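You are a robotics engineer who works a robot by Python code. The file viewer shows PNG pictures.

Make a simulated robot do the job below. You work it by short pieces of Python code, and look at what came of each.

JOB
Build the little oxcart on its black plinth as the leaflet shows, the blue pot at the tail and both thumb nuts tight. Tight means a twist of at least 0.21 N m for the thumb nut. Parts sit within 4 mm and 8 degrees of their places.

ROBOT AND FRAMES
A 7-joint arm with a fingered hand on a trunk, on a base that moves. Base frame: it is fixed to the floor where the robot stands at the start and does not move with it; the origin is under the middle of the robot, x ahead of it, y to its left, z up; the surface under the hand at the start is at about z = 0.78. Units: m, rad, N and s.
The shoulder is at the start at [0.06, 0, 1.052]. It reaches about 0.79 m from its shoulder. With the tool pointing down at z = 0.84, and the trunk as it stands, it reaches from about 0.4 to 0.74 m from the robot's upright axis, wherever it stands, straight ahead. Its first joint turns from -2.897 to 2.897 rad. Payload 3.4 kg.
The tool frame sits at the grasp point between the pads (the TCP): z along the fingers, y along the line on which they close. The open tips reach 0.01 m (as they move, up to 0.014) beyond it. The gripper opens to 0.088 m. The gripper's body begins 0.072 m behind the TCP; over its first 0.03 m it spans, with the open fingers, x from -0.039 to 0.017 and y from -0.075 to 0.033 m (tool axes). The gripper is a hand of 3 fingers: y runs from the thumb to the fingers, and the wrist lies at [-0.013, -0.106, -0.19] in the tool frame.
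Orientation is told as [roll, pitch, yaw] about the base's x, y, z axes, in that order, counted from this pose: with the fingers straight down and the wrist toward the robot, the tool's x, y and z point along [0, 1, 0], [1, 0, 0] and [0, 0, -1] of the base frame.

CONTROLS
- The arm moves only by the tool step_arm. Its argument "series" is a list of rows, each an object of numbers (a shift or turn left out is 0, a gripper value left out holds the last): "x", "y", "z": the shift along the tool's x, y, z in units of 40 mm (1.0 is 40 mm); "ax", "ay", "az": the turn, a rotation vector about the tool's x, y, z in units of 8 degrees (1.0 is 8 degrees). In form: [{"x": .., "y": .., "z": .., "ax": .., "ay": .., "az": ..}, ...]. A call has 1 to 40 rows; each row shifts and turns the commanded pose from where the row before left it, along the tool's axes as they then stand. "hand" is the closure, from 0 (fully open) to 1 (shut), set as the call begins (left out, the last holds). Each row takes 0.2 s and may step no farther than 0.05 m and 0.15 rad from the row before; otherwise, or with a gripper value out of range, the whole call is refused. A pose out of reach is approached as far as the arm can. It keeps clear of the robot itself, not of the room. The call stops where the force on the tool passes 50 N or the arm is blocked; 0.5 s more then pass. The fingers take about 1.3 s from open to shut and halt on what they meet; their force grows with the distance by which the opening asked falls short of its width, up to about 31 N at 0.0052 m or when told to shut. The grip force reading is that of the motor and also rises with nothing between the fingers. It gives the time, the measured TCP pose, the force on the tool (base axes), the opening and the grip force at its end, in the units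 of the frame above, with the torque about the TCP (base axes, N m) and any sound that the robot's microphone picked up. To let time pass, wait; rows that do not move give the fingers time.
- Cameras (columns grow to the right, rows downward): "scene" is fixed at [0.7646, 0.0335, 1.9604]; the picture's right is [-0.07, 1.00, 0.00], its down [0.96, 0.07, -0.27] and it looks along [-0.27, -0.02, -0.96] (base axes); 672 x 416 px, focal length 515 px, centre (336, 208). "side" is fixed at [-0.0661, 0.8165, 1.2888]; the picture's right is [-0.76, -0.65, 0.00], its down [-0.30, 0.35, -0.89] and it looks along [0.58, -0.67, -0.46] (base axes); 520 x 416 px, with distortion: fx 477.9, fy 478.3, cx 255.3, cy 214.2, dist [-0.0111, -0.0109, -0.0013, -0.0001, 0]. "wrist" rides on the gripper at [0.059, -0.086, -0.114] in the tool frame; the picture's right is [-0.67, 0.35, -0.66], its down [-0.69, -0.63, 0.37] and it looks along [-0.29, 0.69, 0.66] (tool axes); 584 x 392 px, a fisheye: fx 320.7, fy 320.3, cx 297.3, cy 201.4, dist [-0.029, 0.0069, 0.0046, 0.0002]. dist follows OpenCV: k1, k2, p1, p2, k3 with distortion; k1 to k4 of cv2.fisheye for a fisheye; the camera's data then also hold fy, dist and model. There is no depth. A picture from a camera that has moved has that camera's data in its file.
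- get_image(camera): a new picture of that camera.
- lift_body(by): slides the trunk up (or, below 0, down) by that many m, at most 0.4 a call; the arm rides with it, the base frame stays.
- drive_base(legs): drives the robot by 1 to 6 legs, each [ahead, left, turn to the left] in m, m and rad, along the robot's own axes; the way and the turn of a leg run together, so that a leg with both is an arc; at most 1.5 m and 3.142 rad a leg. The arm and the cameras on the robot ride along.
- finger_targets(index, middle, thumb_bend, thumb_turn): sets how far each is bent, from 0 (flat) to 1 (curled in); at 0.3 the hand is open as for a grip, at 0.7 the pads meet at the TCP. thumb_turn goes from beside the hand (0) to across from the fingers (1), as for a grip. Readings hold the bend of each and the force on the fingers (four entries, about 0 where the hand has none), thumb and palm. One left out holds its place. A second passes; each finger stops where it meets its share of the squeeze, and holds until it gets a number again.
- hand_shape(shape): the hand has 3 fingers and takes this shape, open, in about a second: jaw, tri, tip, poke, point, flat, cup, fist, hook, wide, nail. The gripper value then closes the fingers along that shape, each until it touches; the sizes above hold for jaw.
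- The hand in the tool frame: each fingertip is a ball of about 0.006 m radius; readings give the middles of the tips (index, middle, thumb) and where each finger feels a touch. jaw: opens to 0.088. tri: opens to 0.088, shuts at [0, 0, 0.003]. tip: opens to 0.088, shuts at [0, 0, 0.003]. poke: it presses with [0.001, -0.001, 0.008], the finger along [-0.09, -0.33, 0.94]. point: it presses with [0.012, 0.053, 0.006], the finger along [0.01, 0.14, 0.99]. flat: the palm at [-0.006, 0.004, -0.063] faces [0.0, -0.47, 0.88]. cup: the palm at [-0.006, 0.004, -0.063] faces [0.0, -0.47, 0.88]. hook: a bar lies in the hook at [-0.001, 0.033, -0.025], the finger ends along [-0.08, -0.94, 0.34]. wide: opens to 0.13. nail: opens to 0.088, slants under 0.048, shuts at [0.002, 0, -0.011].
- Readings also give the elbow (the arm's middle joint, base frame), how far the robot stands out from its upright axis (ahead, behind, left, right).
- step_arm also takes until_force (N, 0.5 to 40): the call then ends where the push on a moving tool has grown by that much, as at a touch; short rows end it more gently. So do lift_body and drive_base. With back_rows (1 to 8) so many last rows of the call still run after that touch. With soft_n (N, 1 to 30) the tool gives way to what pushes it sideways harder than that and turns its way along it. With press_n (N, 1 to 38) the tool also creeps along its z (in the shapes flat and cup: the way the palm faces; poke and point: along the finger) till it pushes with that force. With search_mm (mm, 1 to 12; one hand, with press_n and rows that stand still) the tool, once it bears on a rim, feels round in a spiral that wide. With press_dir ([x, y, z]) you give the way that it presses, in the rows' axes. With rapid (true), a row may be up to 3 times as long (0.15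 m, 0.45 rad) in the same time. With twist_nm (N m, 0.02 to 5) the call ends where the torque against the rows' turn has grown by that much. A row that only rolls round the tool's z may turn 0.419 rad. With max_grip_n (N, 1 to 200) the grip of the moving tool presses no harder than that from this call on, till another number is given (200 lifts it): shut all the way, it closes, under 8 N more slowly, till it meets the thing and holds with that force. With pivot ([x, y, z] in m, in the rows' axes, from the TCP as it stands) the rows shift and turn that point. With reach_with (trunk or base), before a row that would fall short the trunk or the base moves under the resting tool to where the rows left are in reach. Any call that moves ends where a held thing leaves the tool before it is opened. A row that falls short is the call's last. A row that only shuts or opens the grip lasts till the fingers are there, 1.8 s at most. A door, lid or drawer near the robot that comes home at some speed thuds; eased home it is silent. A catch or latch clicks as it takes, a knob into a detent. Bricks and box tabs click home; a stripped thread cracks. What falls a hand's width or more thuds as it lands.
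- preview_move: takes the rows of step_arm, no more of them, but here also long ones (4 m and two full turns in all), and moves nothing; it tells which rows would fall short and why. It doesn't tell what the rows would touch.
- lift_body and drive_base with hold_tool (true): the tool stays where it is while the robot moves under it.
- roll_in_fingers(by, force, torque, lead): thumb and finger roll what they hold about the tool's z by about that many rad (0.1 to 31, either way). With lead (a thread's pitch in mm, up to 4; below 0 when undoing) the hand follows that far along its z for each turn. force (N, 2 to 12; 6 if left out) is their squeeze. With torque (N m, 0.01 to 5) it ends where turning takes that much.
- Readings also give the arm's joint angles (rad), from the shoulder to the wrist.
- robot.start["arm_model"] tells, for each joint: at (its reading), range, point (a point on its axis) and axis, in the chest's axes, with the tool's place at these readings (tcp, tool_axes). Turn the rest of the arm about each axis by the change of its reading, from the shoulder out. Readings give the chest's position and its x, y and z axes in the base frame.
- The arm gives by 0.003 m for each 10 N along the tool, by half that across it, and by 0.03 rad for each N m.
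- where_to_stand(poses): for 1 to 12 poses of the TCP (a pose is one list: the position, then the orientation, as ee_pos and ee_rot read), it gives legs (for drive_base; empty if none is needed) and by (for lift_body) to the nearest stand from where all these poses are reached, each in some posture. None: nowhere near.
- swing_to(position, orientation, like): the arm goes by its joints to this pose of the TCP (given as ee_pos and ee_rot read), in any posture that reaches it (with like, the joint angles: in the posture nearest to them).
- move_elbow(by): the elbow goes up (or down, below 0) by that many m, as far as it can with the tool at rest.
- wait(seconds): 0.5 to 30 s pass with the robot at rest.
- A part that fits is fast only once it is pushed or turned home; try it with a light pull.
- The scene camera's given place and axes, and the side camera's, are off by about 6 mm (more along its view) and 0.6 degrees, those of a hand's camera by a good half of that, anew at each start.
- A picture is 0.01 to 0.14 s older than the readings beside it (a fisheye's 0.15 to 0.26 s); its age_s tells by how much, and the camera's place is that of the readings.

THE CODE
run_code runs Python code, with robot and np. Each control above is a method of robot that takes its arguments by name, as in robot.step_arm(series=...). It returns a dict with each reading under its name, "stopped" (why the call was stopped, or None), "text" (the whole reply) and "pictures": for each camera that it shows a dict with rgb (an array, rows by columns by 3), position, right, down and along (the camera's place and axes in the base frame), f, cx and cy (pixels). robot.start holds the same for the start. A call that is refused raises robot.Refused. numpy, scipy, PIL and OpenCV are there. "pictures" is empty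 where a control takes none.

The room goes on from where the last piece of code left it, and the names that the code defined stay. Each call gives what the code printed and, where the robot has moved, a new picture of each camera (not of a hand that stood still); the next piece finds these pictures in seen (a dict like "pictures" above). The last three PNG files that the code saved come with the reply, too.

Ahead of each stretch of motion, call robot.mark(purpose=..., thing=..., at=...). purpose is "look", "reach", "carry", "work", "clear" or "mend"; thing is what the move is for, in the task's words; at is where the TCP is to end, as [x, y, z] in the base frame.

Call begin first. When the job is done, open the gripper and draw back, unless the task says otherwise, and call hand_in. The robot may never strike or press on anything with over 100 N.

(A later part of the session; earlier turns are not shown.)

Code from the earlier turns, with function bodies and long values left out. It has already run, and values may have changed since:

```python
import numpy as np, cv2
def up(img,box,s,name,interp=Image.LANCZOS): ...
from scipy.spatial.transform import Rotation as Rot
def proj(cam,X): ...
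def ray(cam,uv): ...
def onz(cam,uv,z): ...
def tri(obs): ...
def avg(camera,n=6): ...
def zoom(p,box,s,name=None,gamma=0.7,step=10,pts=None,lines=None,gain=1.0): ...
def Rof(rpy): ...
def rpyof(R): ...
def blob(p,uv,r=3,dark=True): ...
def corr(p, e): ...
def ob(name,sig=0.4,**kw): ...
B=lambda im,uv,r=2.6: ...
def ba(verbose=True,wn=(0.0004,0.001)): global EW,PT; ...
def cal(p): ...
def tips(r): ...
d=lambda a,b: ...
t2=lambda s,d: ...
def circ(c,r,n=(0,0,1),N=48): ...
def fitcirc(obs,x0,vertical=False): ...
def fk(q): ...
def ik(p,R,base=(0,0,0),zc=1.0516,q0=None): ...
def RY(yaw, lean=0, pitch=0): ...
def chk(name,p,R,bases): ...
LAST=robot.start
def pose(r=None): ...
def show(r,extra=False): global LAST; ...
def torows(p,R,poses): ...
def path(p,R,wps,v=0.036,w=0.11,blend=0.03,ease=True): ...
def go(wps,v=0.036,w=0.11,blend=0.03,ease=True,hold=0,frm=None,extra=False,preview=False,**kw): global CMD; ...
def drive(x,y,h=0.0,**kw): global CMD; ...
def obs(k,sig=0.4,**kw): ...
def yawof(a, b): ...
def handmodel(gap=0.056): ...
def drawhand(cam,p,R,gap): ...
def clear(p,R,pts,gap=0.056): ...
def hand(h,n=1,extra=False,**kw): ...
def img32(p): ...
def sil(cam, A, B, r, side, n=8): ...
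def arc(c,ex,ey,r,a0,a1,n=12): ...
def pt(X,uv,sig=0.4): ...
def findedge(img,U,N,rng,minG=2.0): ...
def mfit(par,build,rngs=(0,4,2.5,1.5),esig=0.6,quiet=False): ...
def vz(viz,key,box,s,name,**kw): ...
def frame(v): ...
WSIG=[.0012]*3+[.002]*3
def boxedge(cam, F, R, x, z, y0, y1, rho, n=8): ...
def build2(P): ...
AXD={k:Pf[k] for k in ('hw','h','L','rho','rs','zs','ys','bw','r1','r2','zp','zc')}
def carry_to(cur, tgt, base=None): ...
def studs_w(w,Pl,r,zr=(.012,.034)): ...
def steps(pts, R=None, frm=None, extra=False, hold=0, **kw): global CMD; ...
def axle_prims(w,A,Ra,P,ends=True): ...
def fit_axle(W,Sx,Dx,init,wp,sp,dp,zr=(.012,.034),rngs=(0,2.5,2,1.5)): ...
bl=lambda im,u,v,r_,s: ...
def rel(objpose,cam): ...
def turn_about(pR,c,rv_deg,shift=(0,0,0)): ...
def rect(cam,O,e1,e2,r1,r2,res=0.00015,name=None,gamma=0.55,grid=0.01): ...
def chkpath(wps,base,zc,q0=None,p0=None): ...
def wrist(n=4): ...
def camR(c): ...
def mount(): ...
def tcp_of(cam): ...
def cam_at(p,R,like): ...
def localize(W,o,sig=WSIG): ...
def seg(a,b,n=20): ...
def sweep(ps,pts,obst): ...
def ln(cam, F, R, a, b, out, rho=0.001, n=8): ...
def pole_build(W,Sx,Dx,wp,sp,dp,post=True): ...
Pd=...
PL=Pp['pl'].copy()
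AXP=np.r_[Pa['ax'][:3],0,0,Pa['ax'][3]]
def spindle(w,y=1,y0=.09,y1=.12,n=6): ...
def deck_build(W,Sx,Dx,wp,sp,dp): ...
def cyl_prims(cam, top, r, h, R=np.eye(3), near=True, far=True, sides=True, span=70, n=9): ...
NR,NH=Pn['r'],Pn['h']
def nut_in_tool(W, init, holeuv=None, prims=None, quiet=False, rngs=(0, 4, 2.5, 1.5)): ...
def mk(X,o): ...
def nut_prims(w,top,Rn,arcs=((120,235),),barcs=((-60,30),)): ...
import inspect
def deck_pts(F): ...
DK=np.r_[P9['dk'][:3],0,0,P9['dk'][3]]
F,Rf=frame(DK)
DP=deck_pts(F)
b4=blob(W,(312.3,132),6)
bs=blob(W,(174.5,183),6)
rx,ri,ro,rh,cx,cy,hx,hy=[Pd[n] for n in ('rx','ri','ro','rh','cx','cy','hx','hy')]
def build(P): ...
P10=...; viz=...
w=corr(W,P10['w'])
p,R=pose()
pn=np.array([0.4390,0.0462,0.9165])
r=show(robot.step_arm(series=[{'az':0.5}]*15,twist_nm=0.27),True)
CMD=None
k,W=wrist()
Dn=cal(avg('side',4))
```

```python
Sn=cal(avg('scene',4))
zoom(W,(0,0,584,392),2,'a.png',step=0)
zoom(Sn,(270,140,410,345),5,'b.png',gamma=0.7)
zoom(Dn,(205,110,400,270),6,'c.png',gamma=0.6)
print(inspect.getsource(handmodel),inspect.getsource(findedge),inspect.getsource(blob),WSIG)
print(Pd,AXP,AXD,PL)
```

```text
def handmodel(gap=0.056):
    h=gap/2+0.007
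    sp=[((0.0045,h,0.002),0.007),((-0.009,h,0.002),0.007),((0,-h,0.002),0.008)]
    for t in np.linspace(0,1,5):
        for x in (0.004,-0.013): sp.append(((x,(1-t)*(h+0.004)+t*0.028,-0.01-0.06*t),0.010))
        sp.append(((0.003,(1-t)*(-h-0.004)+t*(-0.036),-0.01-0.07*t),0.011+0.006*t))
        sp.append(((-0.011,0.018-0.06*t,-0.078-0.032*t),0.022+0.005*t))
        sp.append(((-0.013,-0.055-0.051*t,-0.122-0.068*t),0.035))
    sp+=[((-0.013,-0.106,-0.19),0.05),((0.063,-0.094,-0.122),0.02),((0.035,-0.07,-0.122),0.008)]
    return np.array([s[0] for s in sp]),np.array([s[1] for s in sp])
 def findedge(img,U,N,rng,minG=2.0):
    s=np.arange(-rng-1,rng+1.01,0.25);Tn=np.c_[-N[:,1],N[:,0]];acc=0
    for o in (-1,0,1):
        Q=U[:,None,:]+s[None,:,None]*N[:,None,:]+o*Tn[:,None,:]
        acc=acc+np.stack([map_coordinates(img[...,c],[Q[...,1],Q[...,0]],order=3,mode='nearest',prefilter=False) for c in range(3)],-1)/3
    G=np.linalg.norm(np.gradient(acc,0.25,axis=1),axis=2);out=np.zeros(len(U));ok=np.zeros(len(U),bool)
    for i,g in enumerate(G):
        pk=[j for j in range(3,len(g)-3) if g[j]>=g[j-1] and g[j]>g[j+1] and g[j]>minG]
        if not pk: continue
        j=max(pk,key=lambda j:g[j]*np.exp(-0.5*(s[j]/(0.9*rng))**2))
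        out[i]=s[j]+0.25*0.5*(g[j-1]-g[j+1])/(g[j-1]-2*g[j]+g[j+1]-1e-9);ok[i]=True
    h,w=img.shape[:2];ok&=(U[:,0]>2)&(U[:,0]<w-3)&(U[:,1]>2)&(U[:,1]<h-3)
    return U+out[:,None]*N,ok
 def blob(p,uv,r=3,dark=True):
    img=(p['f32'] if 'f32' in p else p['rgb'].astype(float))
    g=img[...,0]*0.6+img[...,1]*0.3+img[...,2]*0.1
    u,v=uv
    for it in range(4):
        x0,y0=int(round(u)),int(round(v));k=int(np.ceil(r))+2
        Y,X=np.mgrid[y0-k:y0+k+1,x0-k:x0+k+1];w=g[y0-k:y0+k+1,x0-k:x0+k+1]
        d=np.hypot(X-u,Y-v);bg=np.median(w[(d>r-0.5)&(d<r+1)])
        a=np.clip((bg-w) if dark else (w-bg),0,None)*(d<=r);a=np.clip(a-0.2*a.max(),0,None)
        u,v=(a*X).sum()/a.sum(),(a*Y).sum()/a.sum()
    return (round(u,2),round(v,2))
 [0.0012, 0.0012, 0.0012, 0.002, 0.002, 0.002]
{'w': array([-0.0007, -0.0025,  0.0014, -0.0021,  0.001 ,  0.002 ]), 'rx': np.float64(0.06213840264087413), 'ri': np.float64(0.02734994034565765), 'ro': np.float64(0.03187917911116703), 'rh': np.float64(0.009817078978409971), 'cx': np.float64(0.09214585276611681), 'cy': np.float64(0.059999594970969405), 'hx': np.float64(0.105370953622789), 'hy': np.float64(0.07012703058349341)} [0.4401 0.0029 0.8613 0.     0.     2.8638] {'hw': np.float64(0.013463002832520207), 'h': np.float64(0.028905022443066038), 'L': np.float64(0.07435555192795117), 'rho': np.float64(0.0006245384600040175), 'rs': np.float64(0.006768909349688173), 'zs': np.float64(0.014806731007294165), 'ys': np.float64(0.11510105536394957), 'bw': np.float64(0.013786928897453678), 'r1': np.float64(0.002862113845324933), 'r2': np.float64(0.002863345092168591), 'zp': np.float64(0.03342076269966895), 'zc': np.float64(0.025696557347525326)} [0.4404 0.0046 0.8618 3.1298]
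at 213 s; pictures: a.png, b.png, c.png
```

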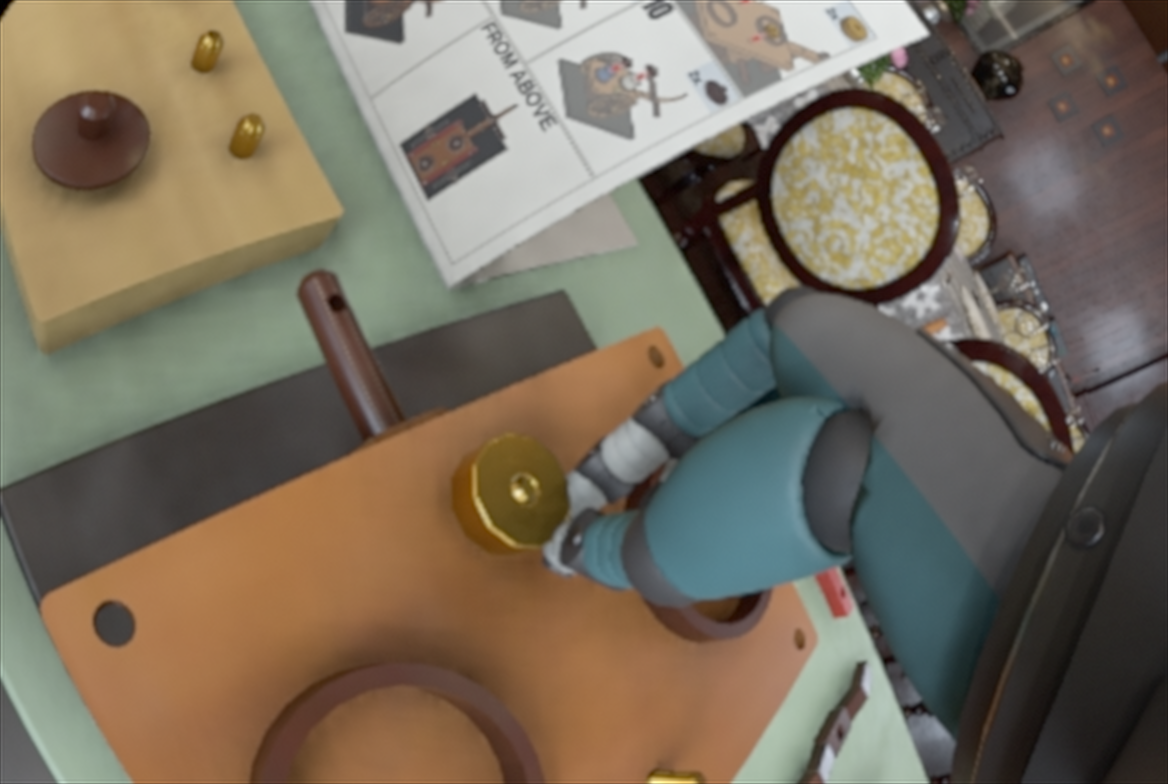

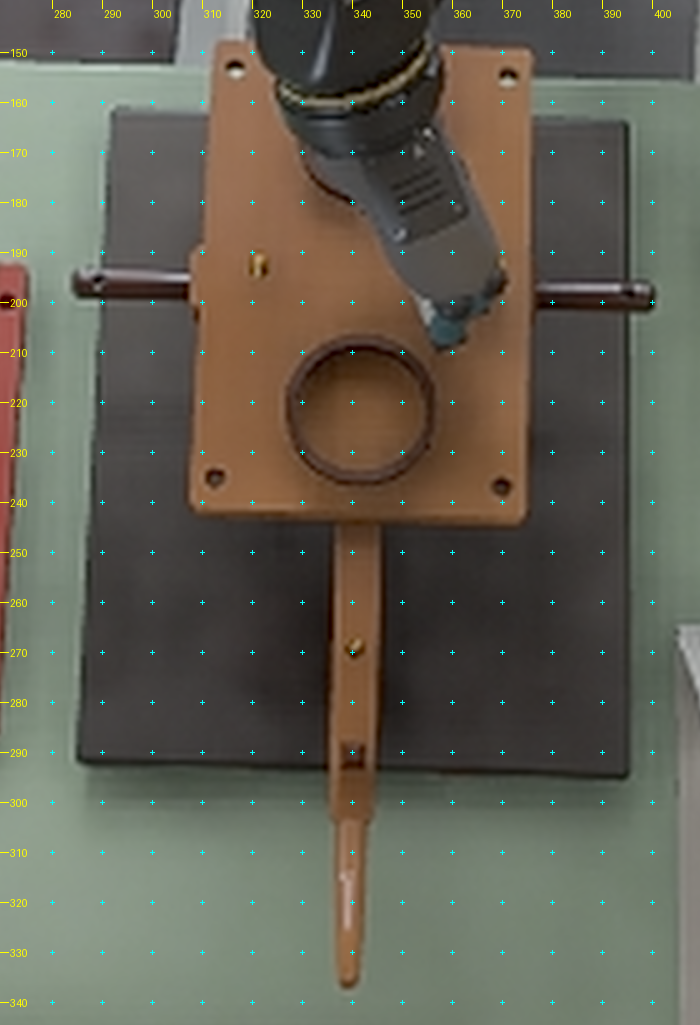

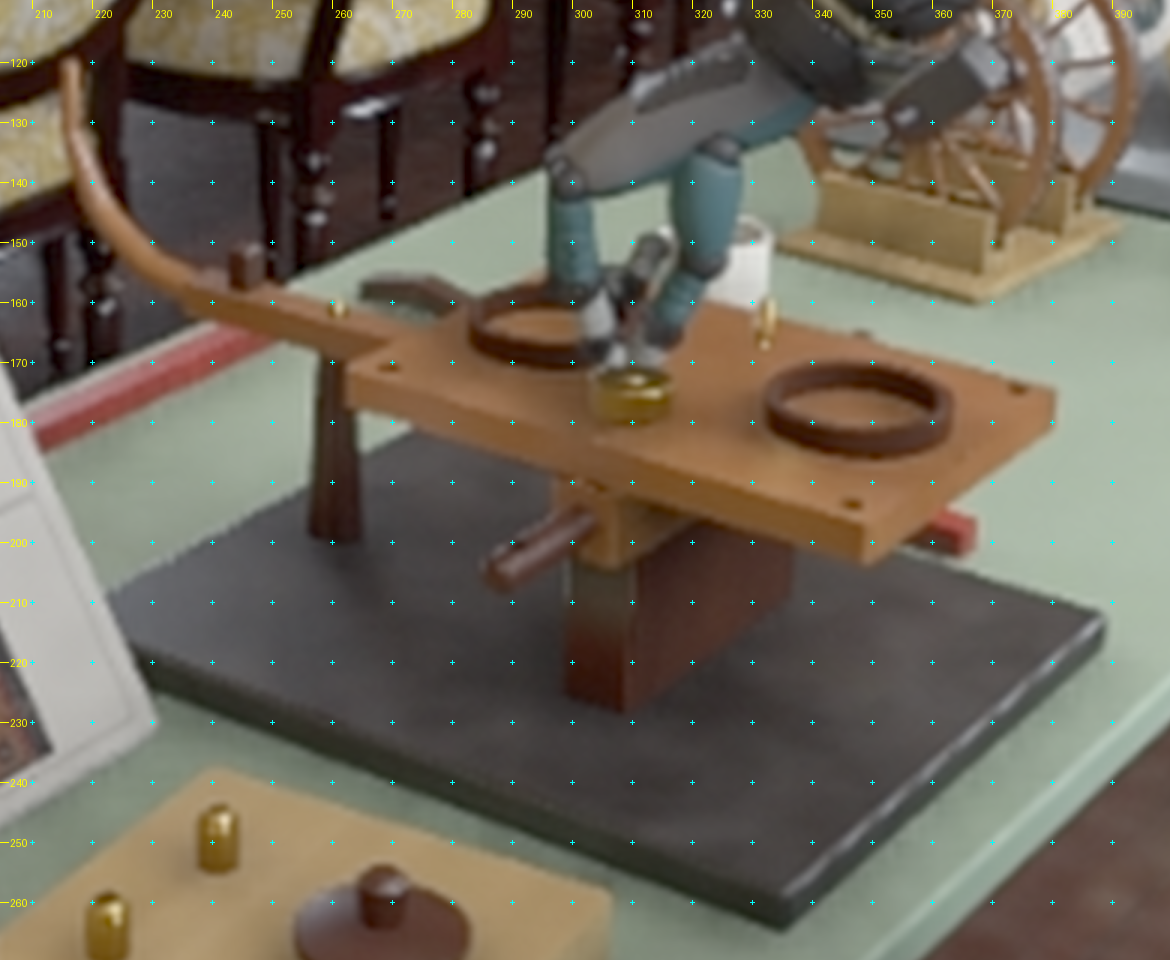

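```python
C0=np.array([0.4404,0.0046,0.0])
def cartT(c):
    Rz=Rot.from_euler('z',c[2],degrees=True).as_matrix()
    return (lambda X:C0+np.r_[c[:2],0]+(np.asarray(X,float)-C0)@Rz.T),Rz
def moved(v6,c):
    T,Rz=cartT(c);v=np.array(v6,float).copy();v[:3]=T(v[:3]);v[5]+=c[2];return v
def hidden(cam,X,sph,deck=None):
    X=np.atleast_2d(X);o=cam['position'];d=X-o;L=np.linalg.norm(d,axis=1);u=d/L[:,None];h=np.zeros(len(X),bool)
    for c_,r_ in zip(*sph):
        if np.linalg.norm(c_-o)<r_+0.005: continue
        t=np.clip(u@(c_-o),0,L);h|=np.linalg.norm(o+u*t[:,None]-c_,axis=1)<r_
    if deck is not None:
        F_,R_=frame(deck);oo=R_.T@(o-deck[:3]);XX=(X-deck[:3])@R_
        for z in (-0.0005,-0.011):
            t=(z-oo[2])/(XX[:,2]-oo[2]);Q=oo+t[:,None]*(XX-oo);h|=(t<0.995)&(t>0)&(abs(Q[:,0])<Pd['hx']+.003)&(abs(Q[:,1])<Pd['hy']+.003)&(XX[:,2]<-0.012)
    U=proj(cam,X);H_,W_=cam['rgb'].shape[:2];h|=~((U[:,0]>5)&(U[:,0]<W_-5)&(U[:,1]>5)&(U[:,1]<H_-5))|((d@cam['along'])<0.01)
    return h
def handsph(p,R,gap,extra=(),infl=0.006):
    S_,r_=handmodel(gap);S_=p+S_@R.T;wr=p+R@np.array([-0.013,-0.106,-0.19]);el=np.array(LAST['elbow'])
    A_=[wr+t*(el-wr) for t in np.linspace(0,1,12)]
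    return np.vstack([S_,A_]+[e[0] for e in extra]),np.r_[r_+infl,[0.06]*12,[e[1] for e in extra]]
def cart_prims(cam,c,rings=True,deck=True,spin=True):
    T,Rz=cartT(c);F,Rf=frame(moved(DK,c));A,Ra=frame(moved(AXP,c));ex,ey=Rf[:,0],Rf[:,1];o=[]
    v=Rf.T@(cam['position']-F(0,0,0));th=0.011
    if deck:
        for s in (1,-1):
            if s*v[1]<hy-0.002: o.append(ln(cam,F,Rf,(-.098,s*hy,0),(.098,s*hy,0),(0,s,1),n=16))
            if s*v[0]<hx-0.002: o.append(ln(cam,F,Rf,(s*hx,-.063,0),(s*hx,.063,0),(s,0,1),n=12))
    if rings:
        for s in (1,-1):
            q=v-[s*rx,0,0];a=np.degrees(np.arctan2(q[1],q[0]))
            o+=[arc(F(s*rx,0,rh),ex,ey,ro,a+110,a+250,12),arc(F(s*rx,0,0),ex,ey,ro,a-65,a+65,12)]
    if spin:
        for y in (1,-1): o+=[sil(cam,A(0,y*.085,AXD['zs']),A(0,y*.12,AXD['zs']),AXD['rs'],s,6) for s in (1,-1)]
    if cam.get('model')!='fisheye' or True:
        cs=[T(PT[n]) for n in ('pl1','pl2','pl3','pl4')];ce=np.mean(cs,0)
        for i in range(4):
            a_,b_=cs[i],cs[(i+1)%4];m=(a_+b_)/2-ce;m/=np.linalg.norm(m)
            if (cam['position']-a_)@m<-0.01:
                t=np.linspace(0.04,0.96,16)[:,None];o.append(('e',a_+t*(b_-a_),np.tile((b_-a_)/np.linalg.norm(b_-a_),(16,1))))
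    return o
def masked(prims,masks): return [(p[0],p[1][m],p[2][m]) for p,m in zip(prims,masks) if m.sum()>0]
def cart_fit(c0,W=None,Sx=None,Dx=None,wp=(),wfix=(),par={},more=None,sph=None,csig=(0.002,0.002,0.5),rngs=(0,5,3,2,1.5),w0=np.zeros(6),kw={},quiet=False):
    c0=np.array(c0,float)
    if sph is None: sph=handsph(*pose(),LAST['finger_gap'])
    cams={k:v for k,v in (('W',None if W is None else corr(W,w0)),('S',Sx),('D',Dx)) if v is not None}
    ms={k:[~hidden(v,p[1],sph,moved(DK,c0)) for p in cart_prims(v,c0,**kw)] for k,v in cams.items()}
    sig0={k:len(m) for k,m in ms.items()}
    def build(P):
        out=[];T,Rz=cartT(P['c'])
        for k,v in cams.items():
            cam=corr(W,P['w']) if k=='W' else v
            pr=cart_prims(cam,P['c'],**kw)
            if len(pr)!=sig0[k]: pr=cart_prims(v,c0,**kw)
            pr=masked(pr,ms[k])
            if k=='W': pr+=[pt(T(X),uv,s) for X,uv,s in wp]+[pt(X,uv,s) for X,uv,s in wfix]
            if more: pr+=more(k,cam,P)
            out.append((k,cam,pr))
        return out
    pa=dict(c=(c0,np.array(csig)),**par)
    if W is not None: pa['w']=(w0,np.array([.002,.002,.002,.003,.003,.003]))
    P,viz=mfit(pa,build,rngs=rngs,quiet=quiet)
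    if W is not None:
        P['cam']=corr(W,P['w']);p,R=tcp_of(P['cam']);P['p'],P['R']=p,R
        print('tcp',p,np.round(np.degrees(rpyof(R)),2),'vs cmd',None if CMD is None else np.round((p-CMD[0])*1000,1),'vs read',np.round((p-pose()[0])*1000,1))
    return P,viz
CC=np.array([-0.006,0.009,0.0])
wp=[(DP['2'],blob(W,(57,311.5),14),0.5),(DP['4'],blob(W,(328,178),6),0.5),(DP['3'],blob(W,(399.5,319),6),0.5),(DP['spL'],blob(W,(168.5,151),5),1.0)]
wfix=[(PT['leaf'],(225,142.5),1.0),(PT['bd2'],(170.5,105.5),1.0),(PT['bd1'],(18,160),1.5)]
def more(k,cam,P):
    T,Rz=cartT(P['c']);top=T(np.r_[P['st'],P['nz']])
    if k=='W': return nut_prims(cam,top,np.eye(3),arcs=((170,270),),barcs=((-70,40),))+[pt(top,(261.7,244.3),0.6)]
    if k=='D': return cyl_prims(cam,top,NR,NH,span=60,far=False)
    return []
P11,viz=cart_fit(CC,W,Sn,Dn,wp,wfix,par=dict(st=(np.array([0.4387,0.0496]),0.0007),nz=(0.9167,0.002)),more=more)
vz(viz,'W',(0,0,584,392),2,'a.png',step=0);vz(viz,'S',(270,140,410,305),6,'b.png');vz(viz,'D',(205,110,400,270),6,'c.png')
```

```text
W [-0.09, 0.44, 1.13, 0.28, -0.13, -0.79, -0.28, -0.37, -1.15, [-0.8, -0.5], [0.8, -0.8], [-0.2, 0.1], [1.2, 0.7], [0.1, 1.4], [3.1, 1.2], [1.6, -2.2], 0.47, 0.37, [0.2, -0.7]]
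S [-0.22, -0.07, 0.28, 0.2, -0.07, 0.24, 1.08, 0.02, 0.52, -0.58, -0.32, -0.83]
D [-0.16, -0.5, -0.61, 0.18, -0.85, 0.44, 0.7, -0.32, -0.06, 0.13, 0.09, 0.16, 1.38]
  c [-0.0055  0.0085  0.5296] +- [0.0002 0.0002 0.08  ]
  st [0.44   0.0502] +- [0.0003 0.0001]
  nz 0.9166 +- 0.0004
  w [-0.0029 -0.0099 -0.0008 -0.0303  0.0174  0.0176] +- [0.0003 0.0003 0.0002 0.0014 0.0015 0.0013]
tcp [0.4411 0.0468 0.9175] [-0.82  0.16 26.72] vs cmd None vs read [-0.3  3.7  0.9]
at 213 s; pictures: a.png, b.png, c.png
```

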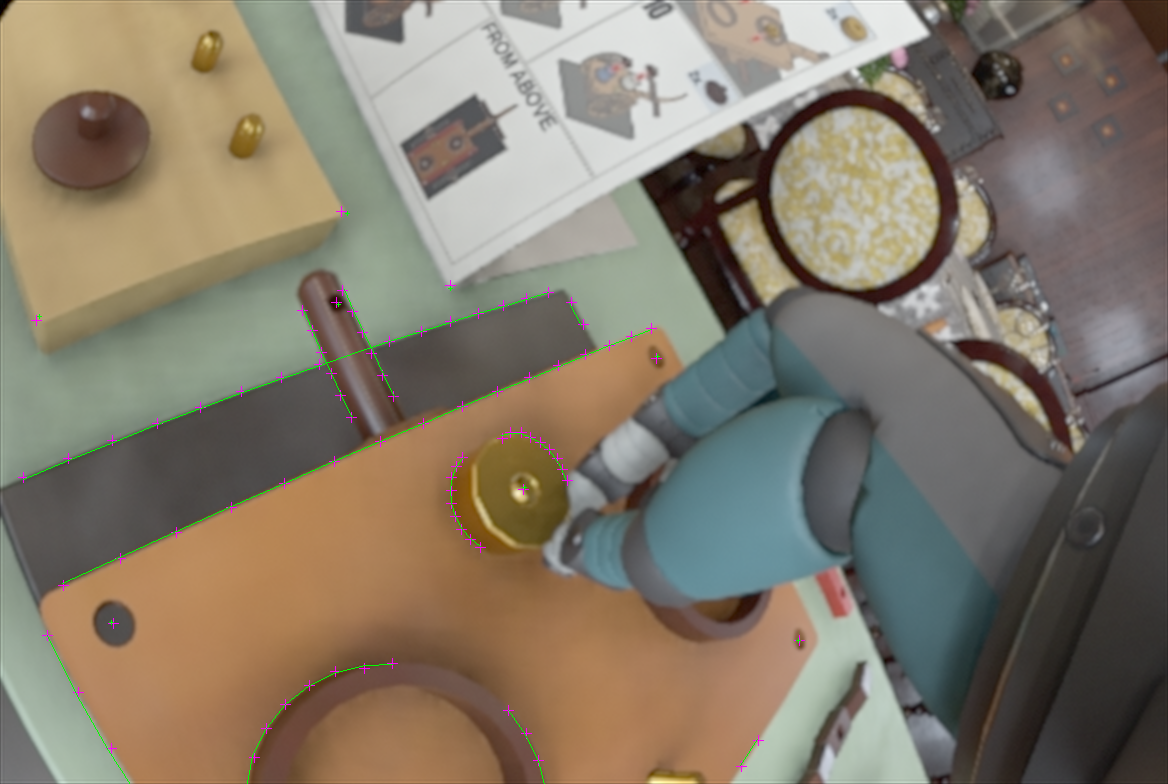

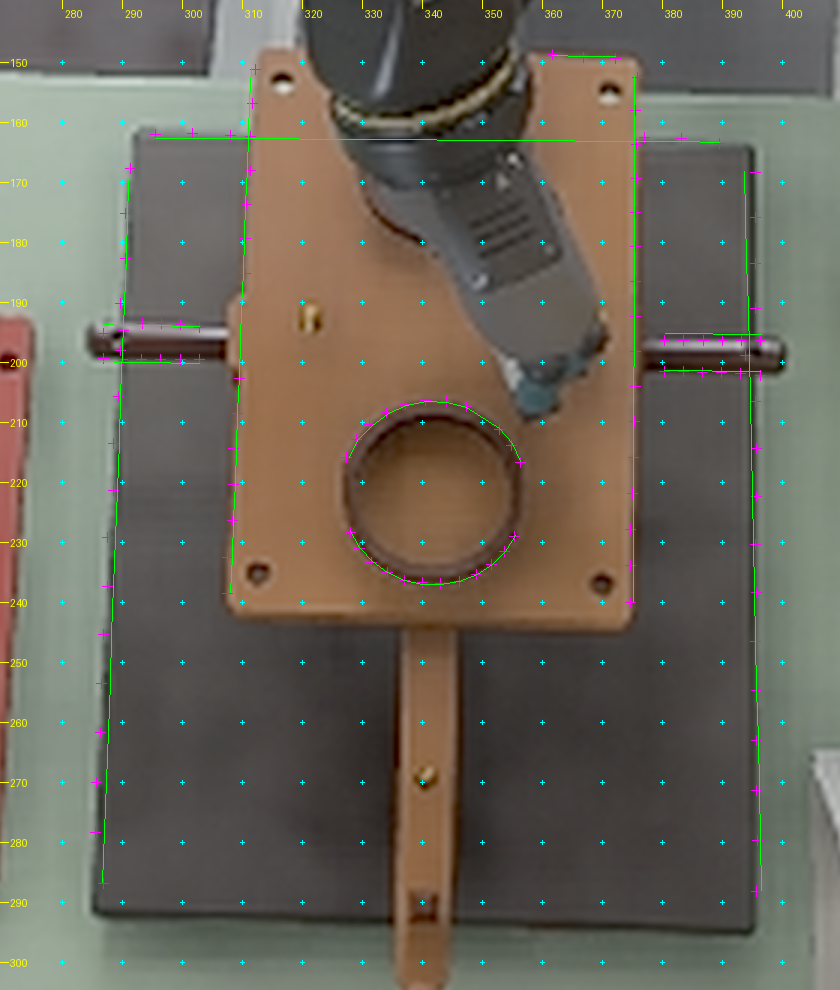

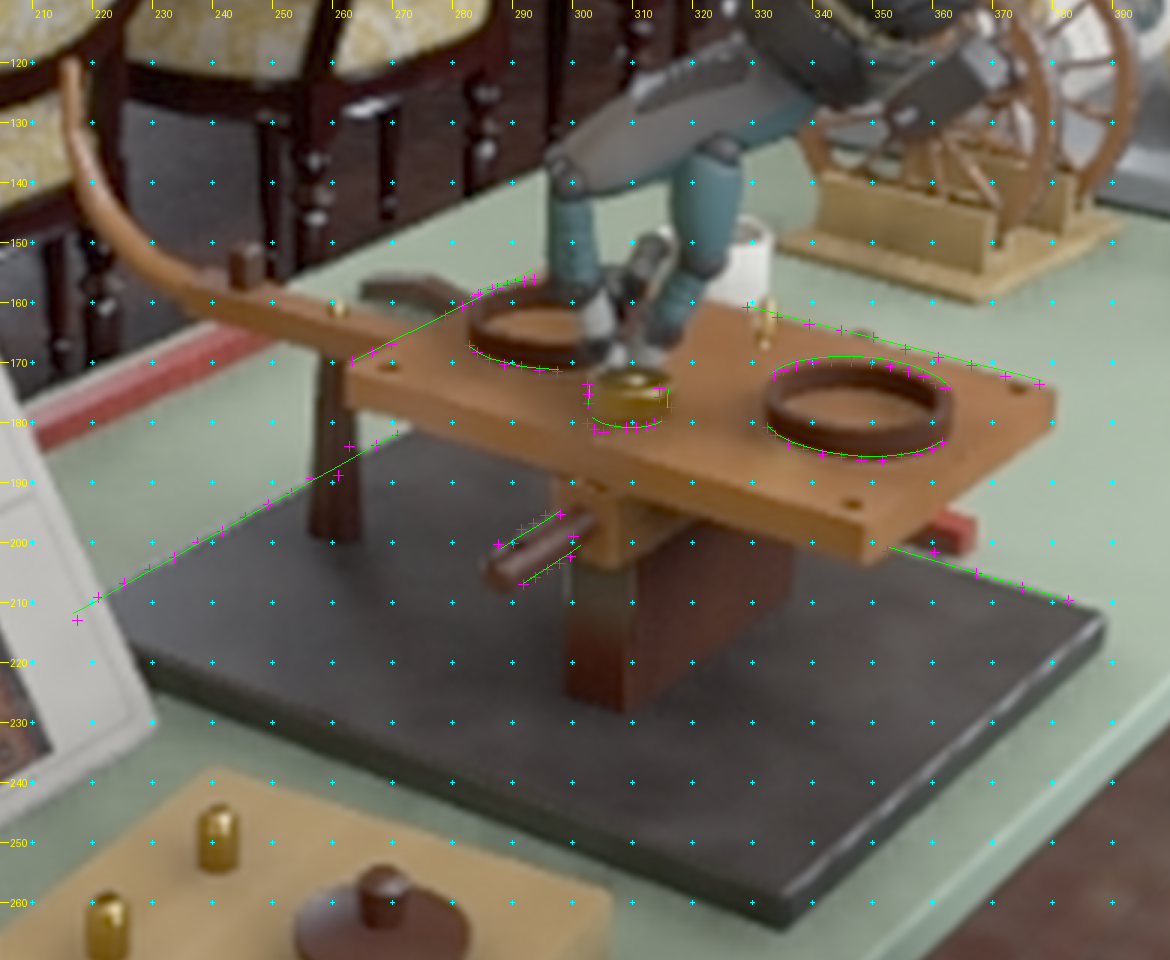

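```python
CC=P11['c'].copy();T,Rz=cartT(CC);nutL=T([0.4393,0.0498,0.9167]);print(nutL)
R70=RY(70);tg=nutL+0.002*R70[:,0]-[0.0003,0.0033,0];tg[2]=0.9160
robot.mark(purpose='mend',thing='thumb nut',at=tg.tolist())
p,R=pose();CMD=None
go([(p-0.003*R[:,0]+[0,0,0.003],R),(np.r_[tg[:2],0.933],RY(55))],v=0.012,w=0.12,blend=0.003)
r=show(robot.hand_shape(shape='jaw'))
go([(np.r_[tg[:2],0.932],R70)],hand=0.55,hold=1)
r=go([(tg,R70)],v=0.006,hold=2,until_force=3)
print(r['fingertips'],r['finger forces'])
k,W=wrist()
zoom(W,(230,210,330,310),9,'b.png',gamma=0.7,pts=[(287.5,257)])
Dn=cal(avg('side',4));Sn=cal(avg('scene',4))
zoom(Dn,(280,145,340,195),16,'c.png',gamma=0.6)
```

```text
[0.4333 0.0583 0.9167]
t 214.4 stop None pos [0.4302, 0.0552, 0.9326] rpy [-0.06  0.   55.29] F [-0.3, 0.4, -1.0] T [-0.02, 0.03, 0.0] gap 0.0001 grip 30.6 q [-0.05  0.   -0.37  2.04  0.74  1.03 -1.65]
  rows 6 err mm [-1.  -0.5 -0.4] deg [-0.03 -0.05  0.29]
t 215.3 stop None pos [0.4301, 0.0555, 0.9325] rpy [ 0.    0.   55.12] F [-0.5, -0.3, -0.1] T [0.02, 0.01, 0.0] gap 0.0811 grip 0.1 q [-0.05 -0.   -0.37  2.04  0.74  1.03 -1.65]
t 217.0 stop None pos [0.4314, 0.0571, 0.9329] rpy [-0.34  0.06 70.42] F [-0.8, -0.4, 0.6] T [0.0, -0.02, 0.03] gap 0.0367 grip 0.1 q [-0.03  0.11 -0.37  1.92  0.74  1.22 -1.87]
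  rows 5 err mm [0.2 1.4 0.9] deg [-0.17 -0.3   0.42]
t 218.5 stop None pos [0.4303, 0.0571, 0.9168] rpy [-0.34  0.06 70.3 ] F [-0.7, -0.3, -0.1] T [-0.03, 0.01, 0.01] gap 0.0396 grip 0.0 q [-0.02  0.13 -0.36  1.95  0.76  1.18 -1.91]
  rows 7 err mm [-0.9  1.4  0.8] deg [-0.17 -0.3   0.3 ]
[[0.0055, 0.0257, 0.0025], [-0.0084, 0.0262, 0.0032], [0.0004, -0.0257, 0.0023]] [0.0, 0.1, 0.0, 0.0, 0.1, 0.0]
at 219 s; pictures: scene, wrist, side, b.png, c.png
```

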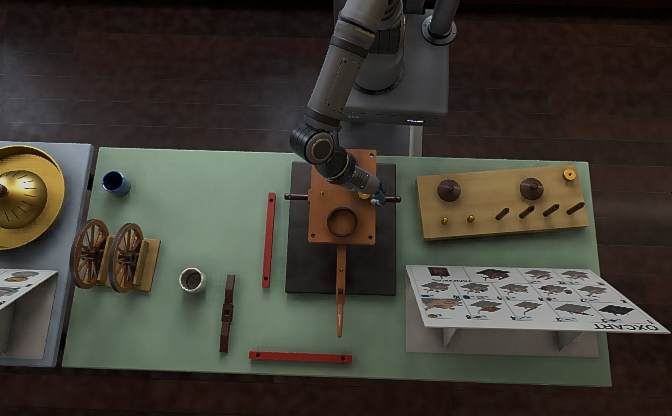

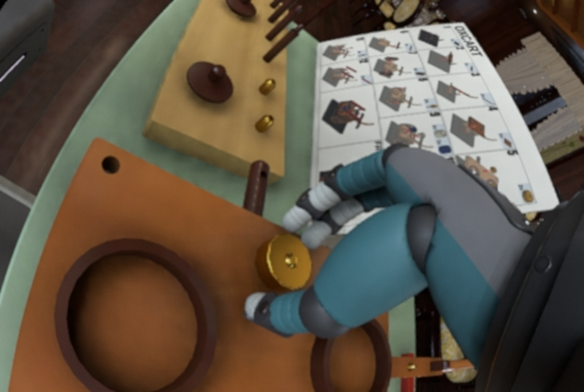

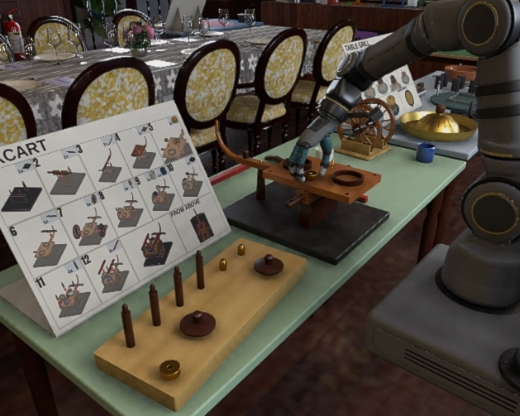

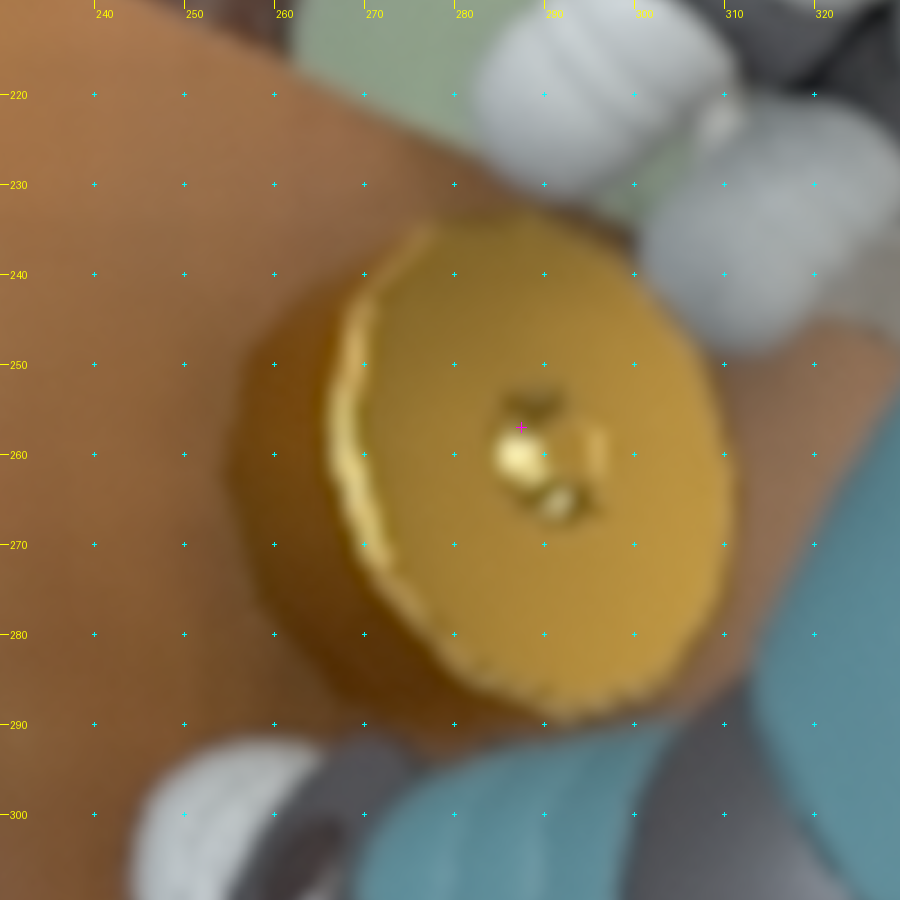

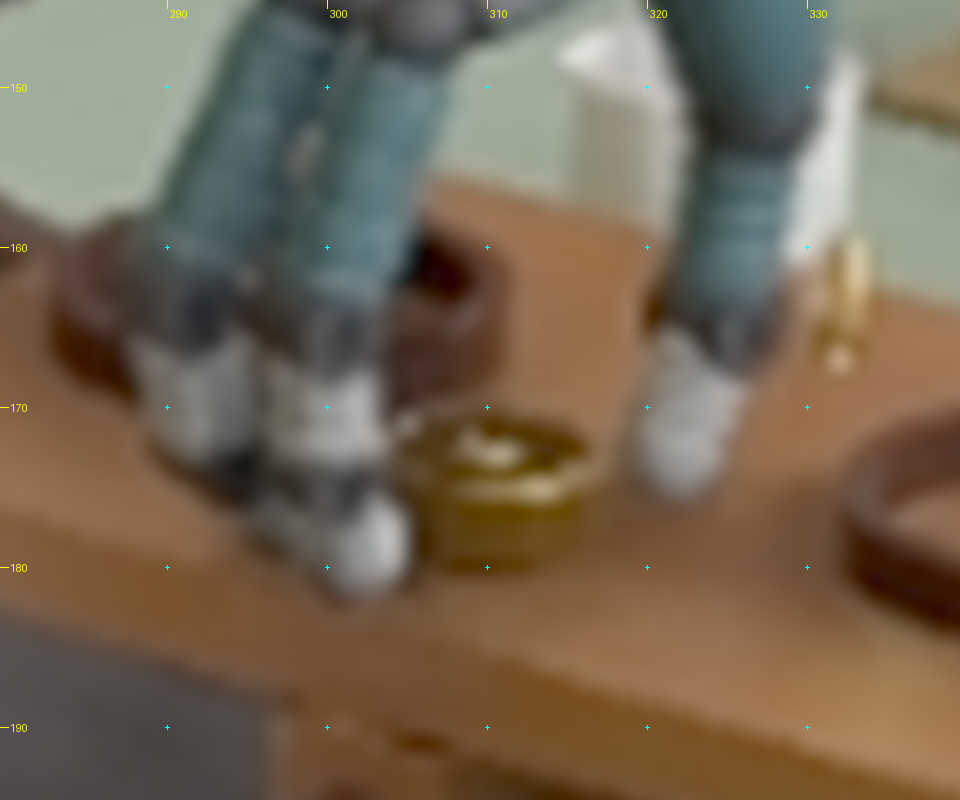

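```python
wp=[(DP['2'],blob(W,(111,164),11),0.5)]
def more(k,cam,P):
    T,Rz=cartT(P['c']);top=T(np.r_[P['st'],P['nz']])
    if k=='W': return nut_prims(cam,top,np.eye(3),arcs=((110,190),),barcs=((-70,40),))+[pt(top,(289.8,260.6),0.6)]
    if k=='D': return cyl_prims(cam,top,NR,NH,span=45,far=False,sides=False)
    return []
P12,viz=cart_fit(CC,W,Sn,Dn,wp,[],par=dict(st=(np.array([0.4395,0.0498]),0.0005),nz=(0.9167,0.001)),more=more)
vz(viz,'W',(0,0,584,392),2,'a.png',step=0)
T,Rz=cartT(P12['c']);top=T(np.r_[P12['st'],P12['nz']]);print(top,P12['R'].T@(top-P12['p']))
```

```text
W [-0.24, -0.78, 0.67, -0.16, 0.22, 0.03, 0.88, -0.37, 0.3, [0.8, -0.2], 0.14, 0.17, [0.7, -0.3]]
S [0.2, 0.05, -0.26, 0.14, -0.05, -0.41, 0.36, -0.21, -0.05, -0.34, -0.62, -0.82]
D [-0.22, -0.26, -0.62, 0.1, -0.63, 0.18, 0.29, 1.66, 0.05, -0.16, 0.09]
  c [-0.0055  0.0088 -0.2482] +- [0.0002 0.0002 0.0884]
  st [0.4395 0.0506] +- [0.0003 0.0002]
  nz 0.917 +- 0.0003
  w [-0.0006 -0.002  -0.0001 -0.0038  0.0038  0.0005] +- [0.0003 0.0004 0.0002 0.0022 0.0016 0.0017]
tcp [0.4307 0.0583 0.9165] [-0.56  0.08 70.05] vs cmd [-0.5  2.6  0.5] vs read [ 0.4  1.2 -0.3]
[0.4342 0.0594 0.917 ] [-0.0029  0.0023 -0.0005]
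at 219 s; pictures: a.png
```

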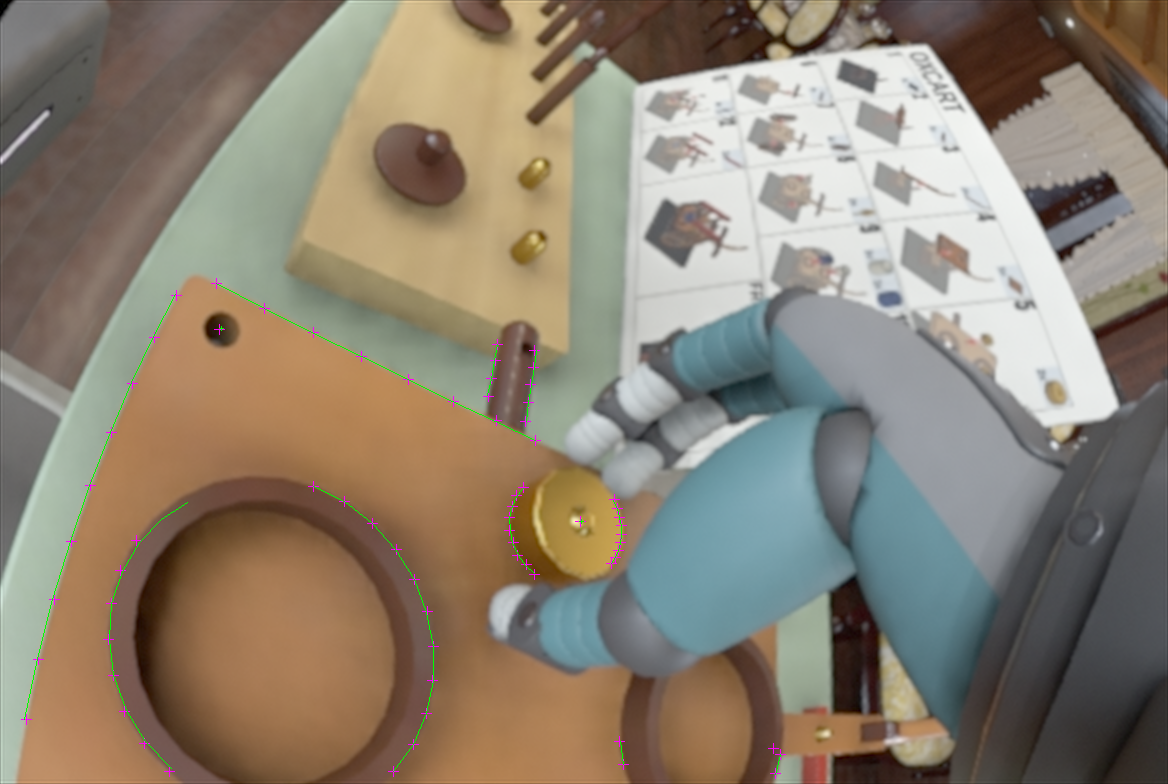

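```python
CC=P12['c'].copy()
robot.mark(purpose='work',thing='thumb nut',at=CMD[0].tolist())
r=show(robot.step_arm(series=[{'x':-0.012,'y':0.018},{'x':0.0},{'x':0.0}],hand=1.0));print(r['finger forces'],r['fingertips'],r['touch'],r.get('mean force'))
if np.hypot(*r['mean force'][:2])<3.5:
    r=show(robot.step_arm(series=[{'az':0.4}]*4+[{'x':0.0}]*2,twist_nm=0.27));print(r['finger forces'],r['fingertips'],r['touch'],r.get('mean force'))
CMD=None
k,W=wrist()
zoom(W,(230,210,330,310),9,'b.png',gamma=0.7,pts=[(287.5,257)])
```

```text
t 220.4 stop None pos [0.4305, 0.0573, 0.9144] rpy [-0.34 -0.06 70.42] F [-0.4, -0.3, 0.4] T [0.0, 0.04, 0.08] gap 0.0178 grip 30.4 q [-0.02  0.13 -0.36  1.95  0.76  1.18 -1.91]
[15.8, 6.7, 0.1, 0.0, 21.4, 0.0] [[0.0043, 0.0168, 0.0026], [-0.0098, 0.014, 0.0027], [-0.0006, -0.0167, 0.0016]] [[0.0029, 0.0128, 0.0026], [-0.0079, 0.0109, 0.003], [0.0002, -0.0132, 0.002]] [-0.16, 0.7, 0.02]
t 221.7 stop None pos [0.4321, 0.0556, 0.9149] rpy [-0.23 -0.23 57.81] F [-2.3, -2.1, 0.6] T [0.03, 0.01, 0.15] gap 0.0154 grip 30.8 q [-0.04  0.05 -0.36  2.05  0.78  1.03 -1.75]
[18.2, 8.6, 0.1, 0.0, 29.5, 0.1] [[0.0078, 0.0136, 0.0029], [-0.0092, 0.0146, 0.0033], [-0.0034, -0.0142, 0.0017]] [[0.0069, 0.0117, 0.0028], [-0.0083, 0.0121, 0.0033], [-0.002, -0.0127, 0.0016]] [-0.65, -0.98, -0.32]
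at 222 s; pictures: scene, wrist, side, b.png
```

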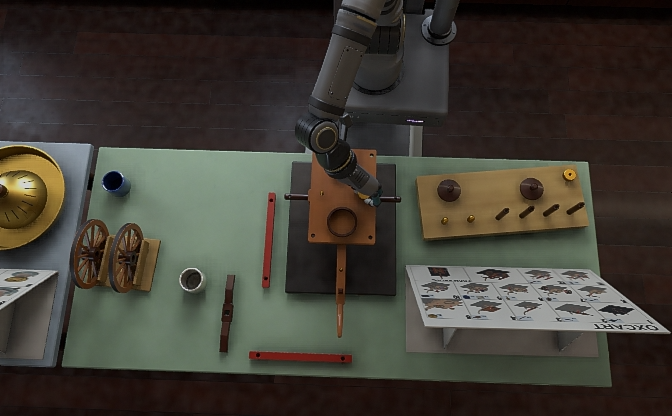

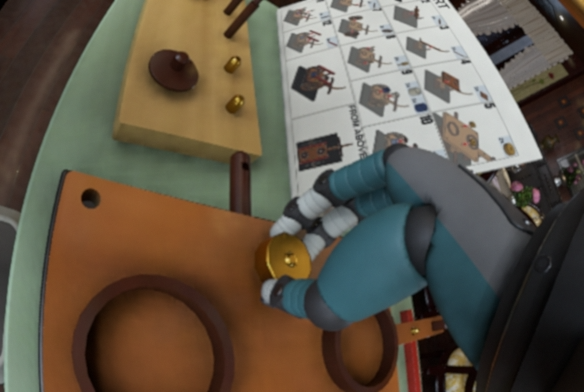

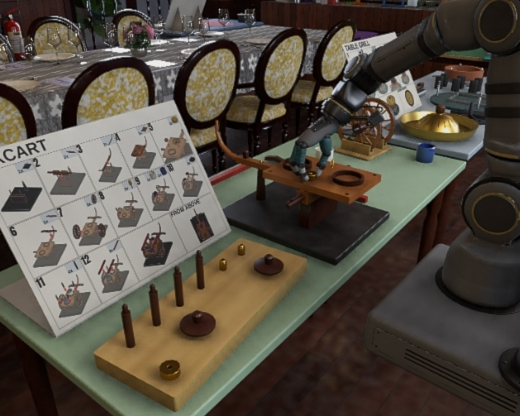

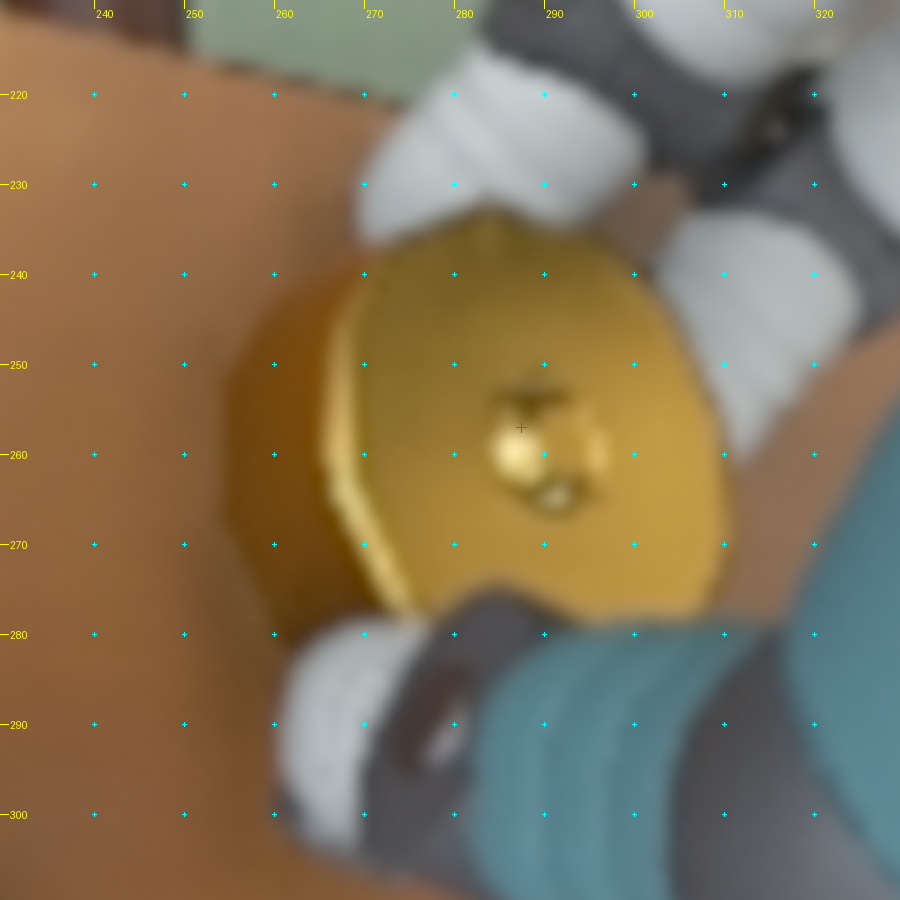

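```python
for i in range(6):
    g=robot.get_image(camera='side');print({k:g.get(k) for k in ('time_s','contact_force','torque','finger forces')})
print(g['text'])
```

```text
{'time_s': None, 'contact_force': None, 'torque': None, 'finger forces': None}
{'time_s': None, 'contact_force': None, 'torque': None, 'finger forces': None}
{'time_s': None, 'contact_force': None, 'torque': None, 'finger forces': None}
{'time_s': None, 'contact_force': None, 'torque': None, 'finger forces': None}
{'time_s': None, 'contact_force': None, 'torque': None, 'finger forces': None}
{'time_s': None, 'contact_force': None, 'torque': None, 'finger forces': None}
taken
at 222 s; pictures: none, as the robot has not moved
```

```python
def tw(n,d=0.4,twist=0.14,nw=2):
    global CMD
    r=show(robot.step_arm(series=[{'az':d}]*n+[{'x':0.0}]*1,twist_nm=twist));print(r['finger forces'],r['fingertips'],r['touch']);CMD=None
    Ts=[r['torque'][2]]
    for i in range(nw):
        r=robot.wait(seconds=0.5);Ts.append(r['torque'][2])
    show(r);print('Tz',Ts,'meanF',r.get('mean force'));return r
r=tw(4)
k,W=wrist()
zoom(W,(230,210,330,310),9,'b.png',gamma=0.7,pts=[(287.5,257)])
```

```text
t 223.2 stop stopped in row 4: the torque grew by the amount asked; the commanded pose is now the measured one pos [0.4318, 0.0561, 0.9149] rpy [-0.11 -0.34 48.53] F [-0.2, -1.7, 0.5] T [0.02, 0.01, 0.26] gap 0.0154 grip 31.4 q [-0.05 -0.02 -0.36  2.12  0.77  0.91 -1.61]
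[23.0, 9.1, 0.1, 0.0, 32.5, 0.0] [[0.0048, 0.0153, 0.0038], [-0.0092, 0.014, 0.0023], [-0.002, -0.0153, 0.0023]] [[0.004, 0.0134, 0.0032], [-0.0082, 0.0108, 0.0024], [-0.0016, -0.013, 0.0015]]
t 224.2 stop None pos [0.4321, 0.0557, 0.9148] rpy [-0.11 -0.23 48.76] F [1.6, -1.6, 0.4] T [0.05, 0.01, 0.31] gap 0.0155 grip 30.8 q [-0.05 -0.02 -0.36  2.12  0.77  0.91 -1.61]
Tz [0.26, 0.34, 0.31] meanF [1.73, -1.99, 0.33]
at 224 s; pictures: scene, wrist, side, b.png
```

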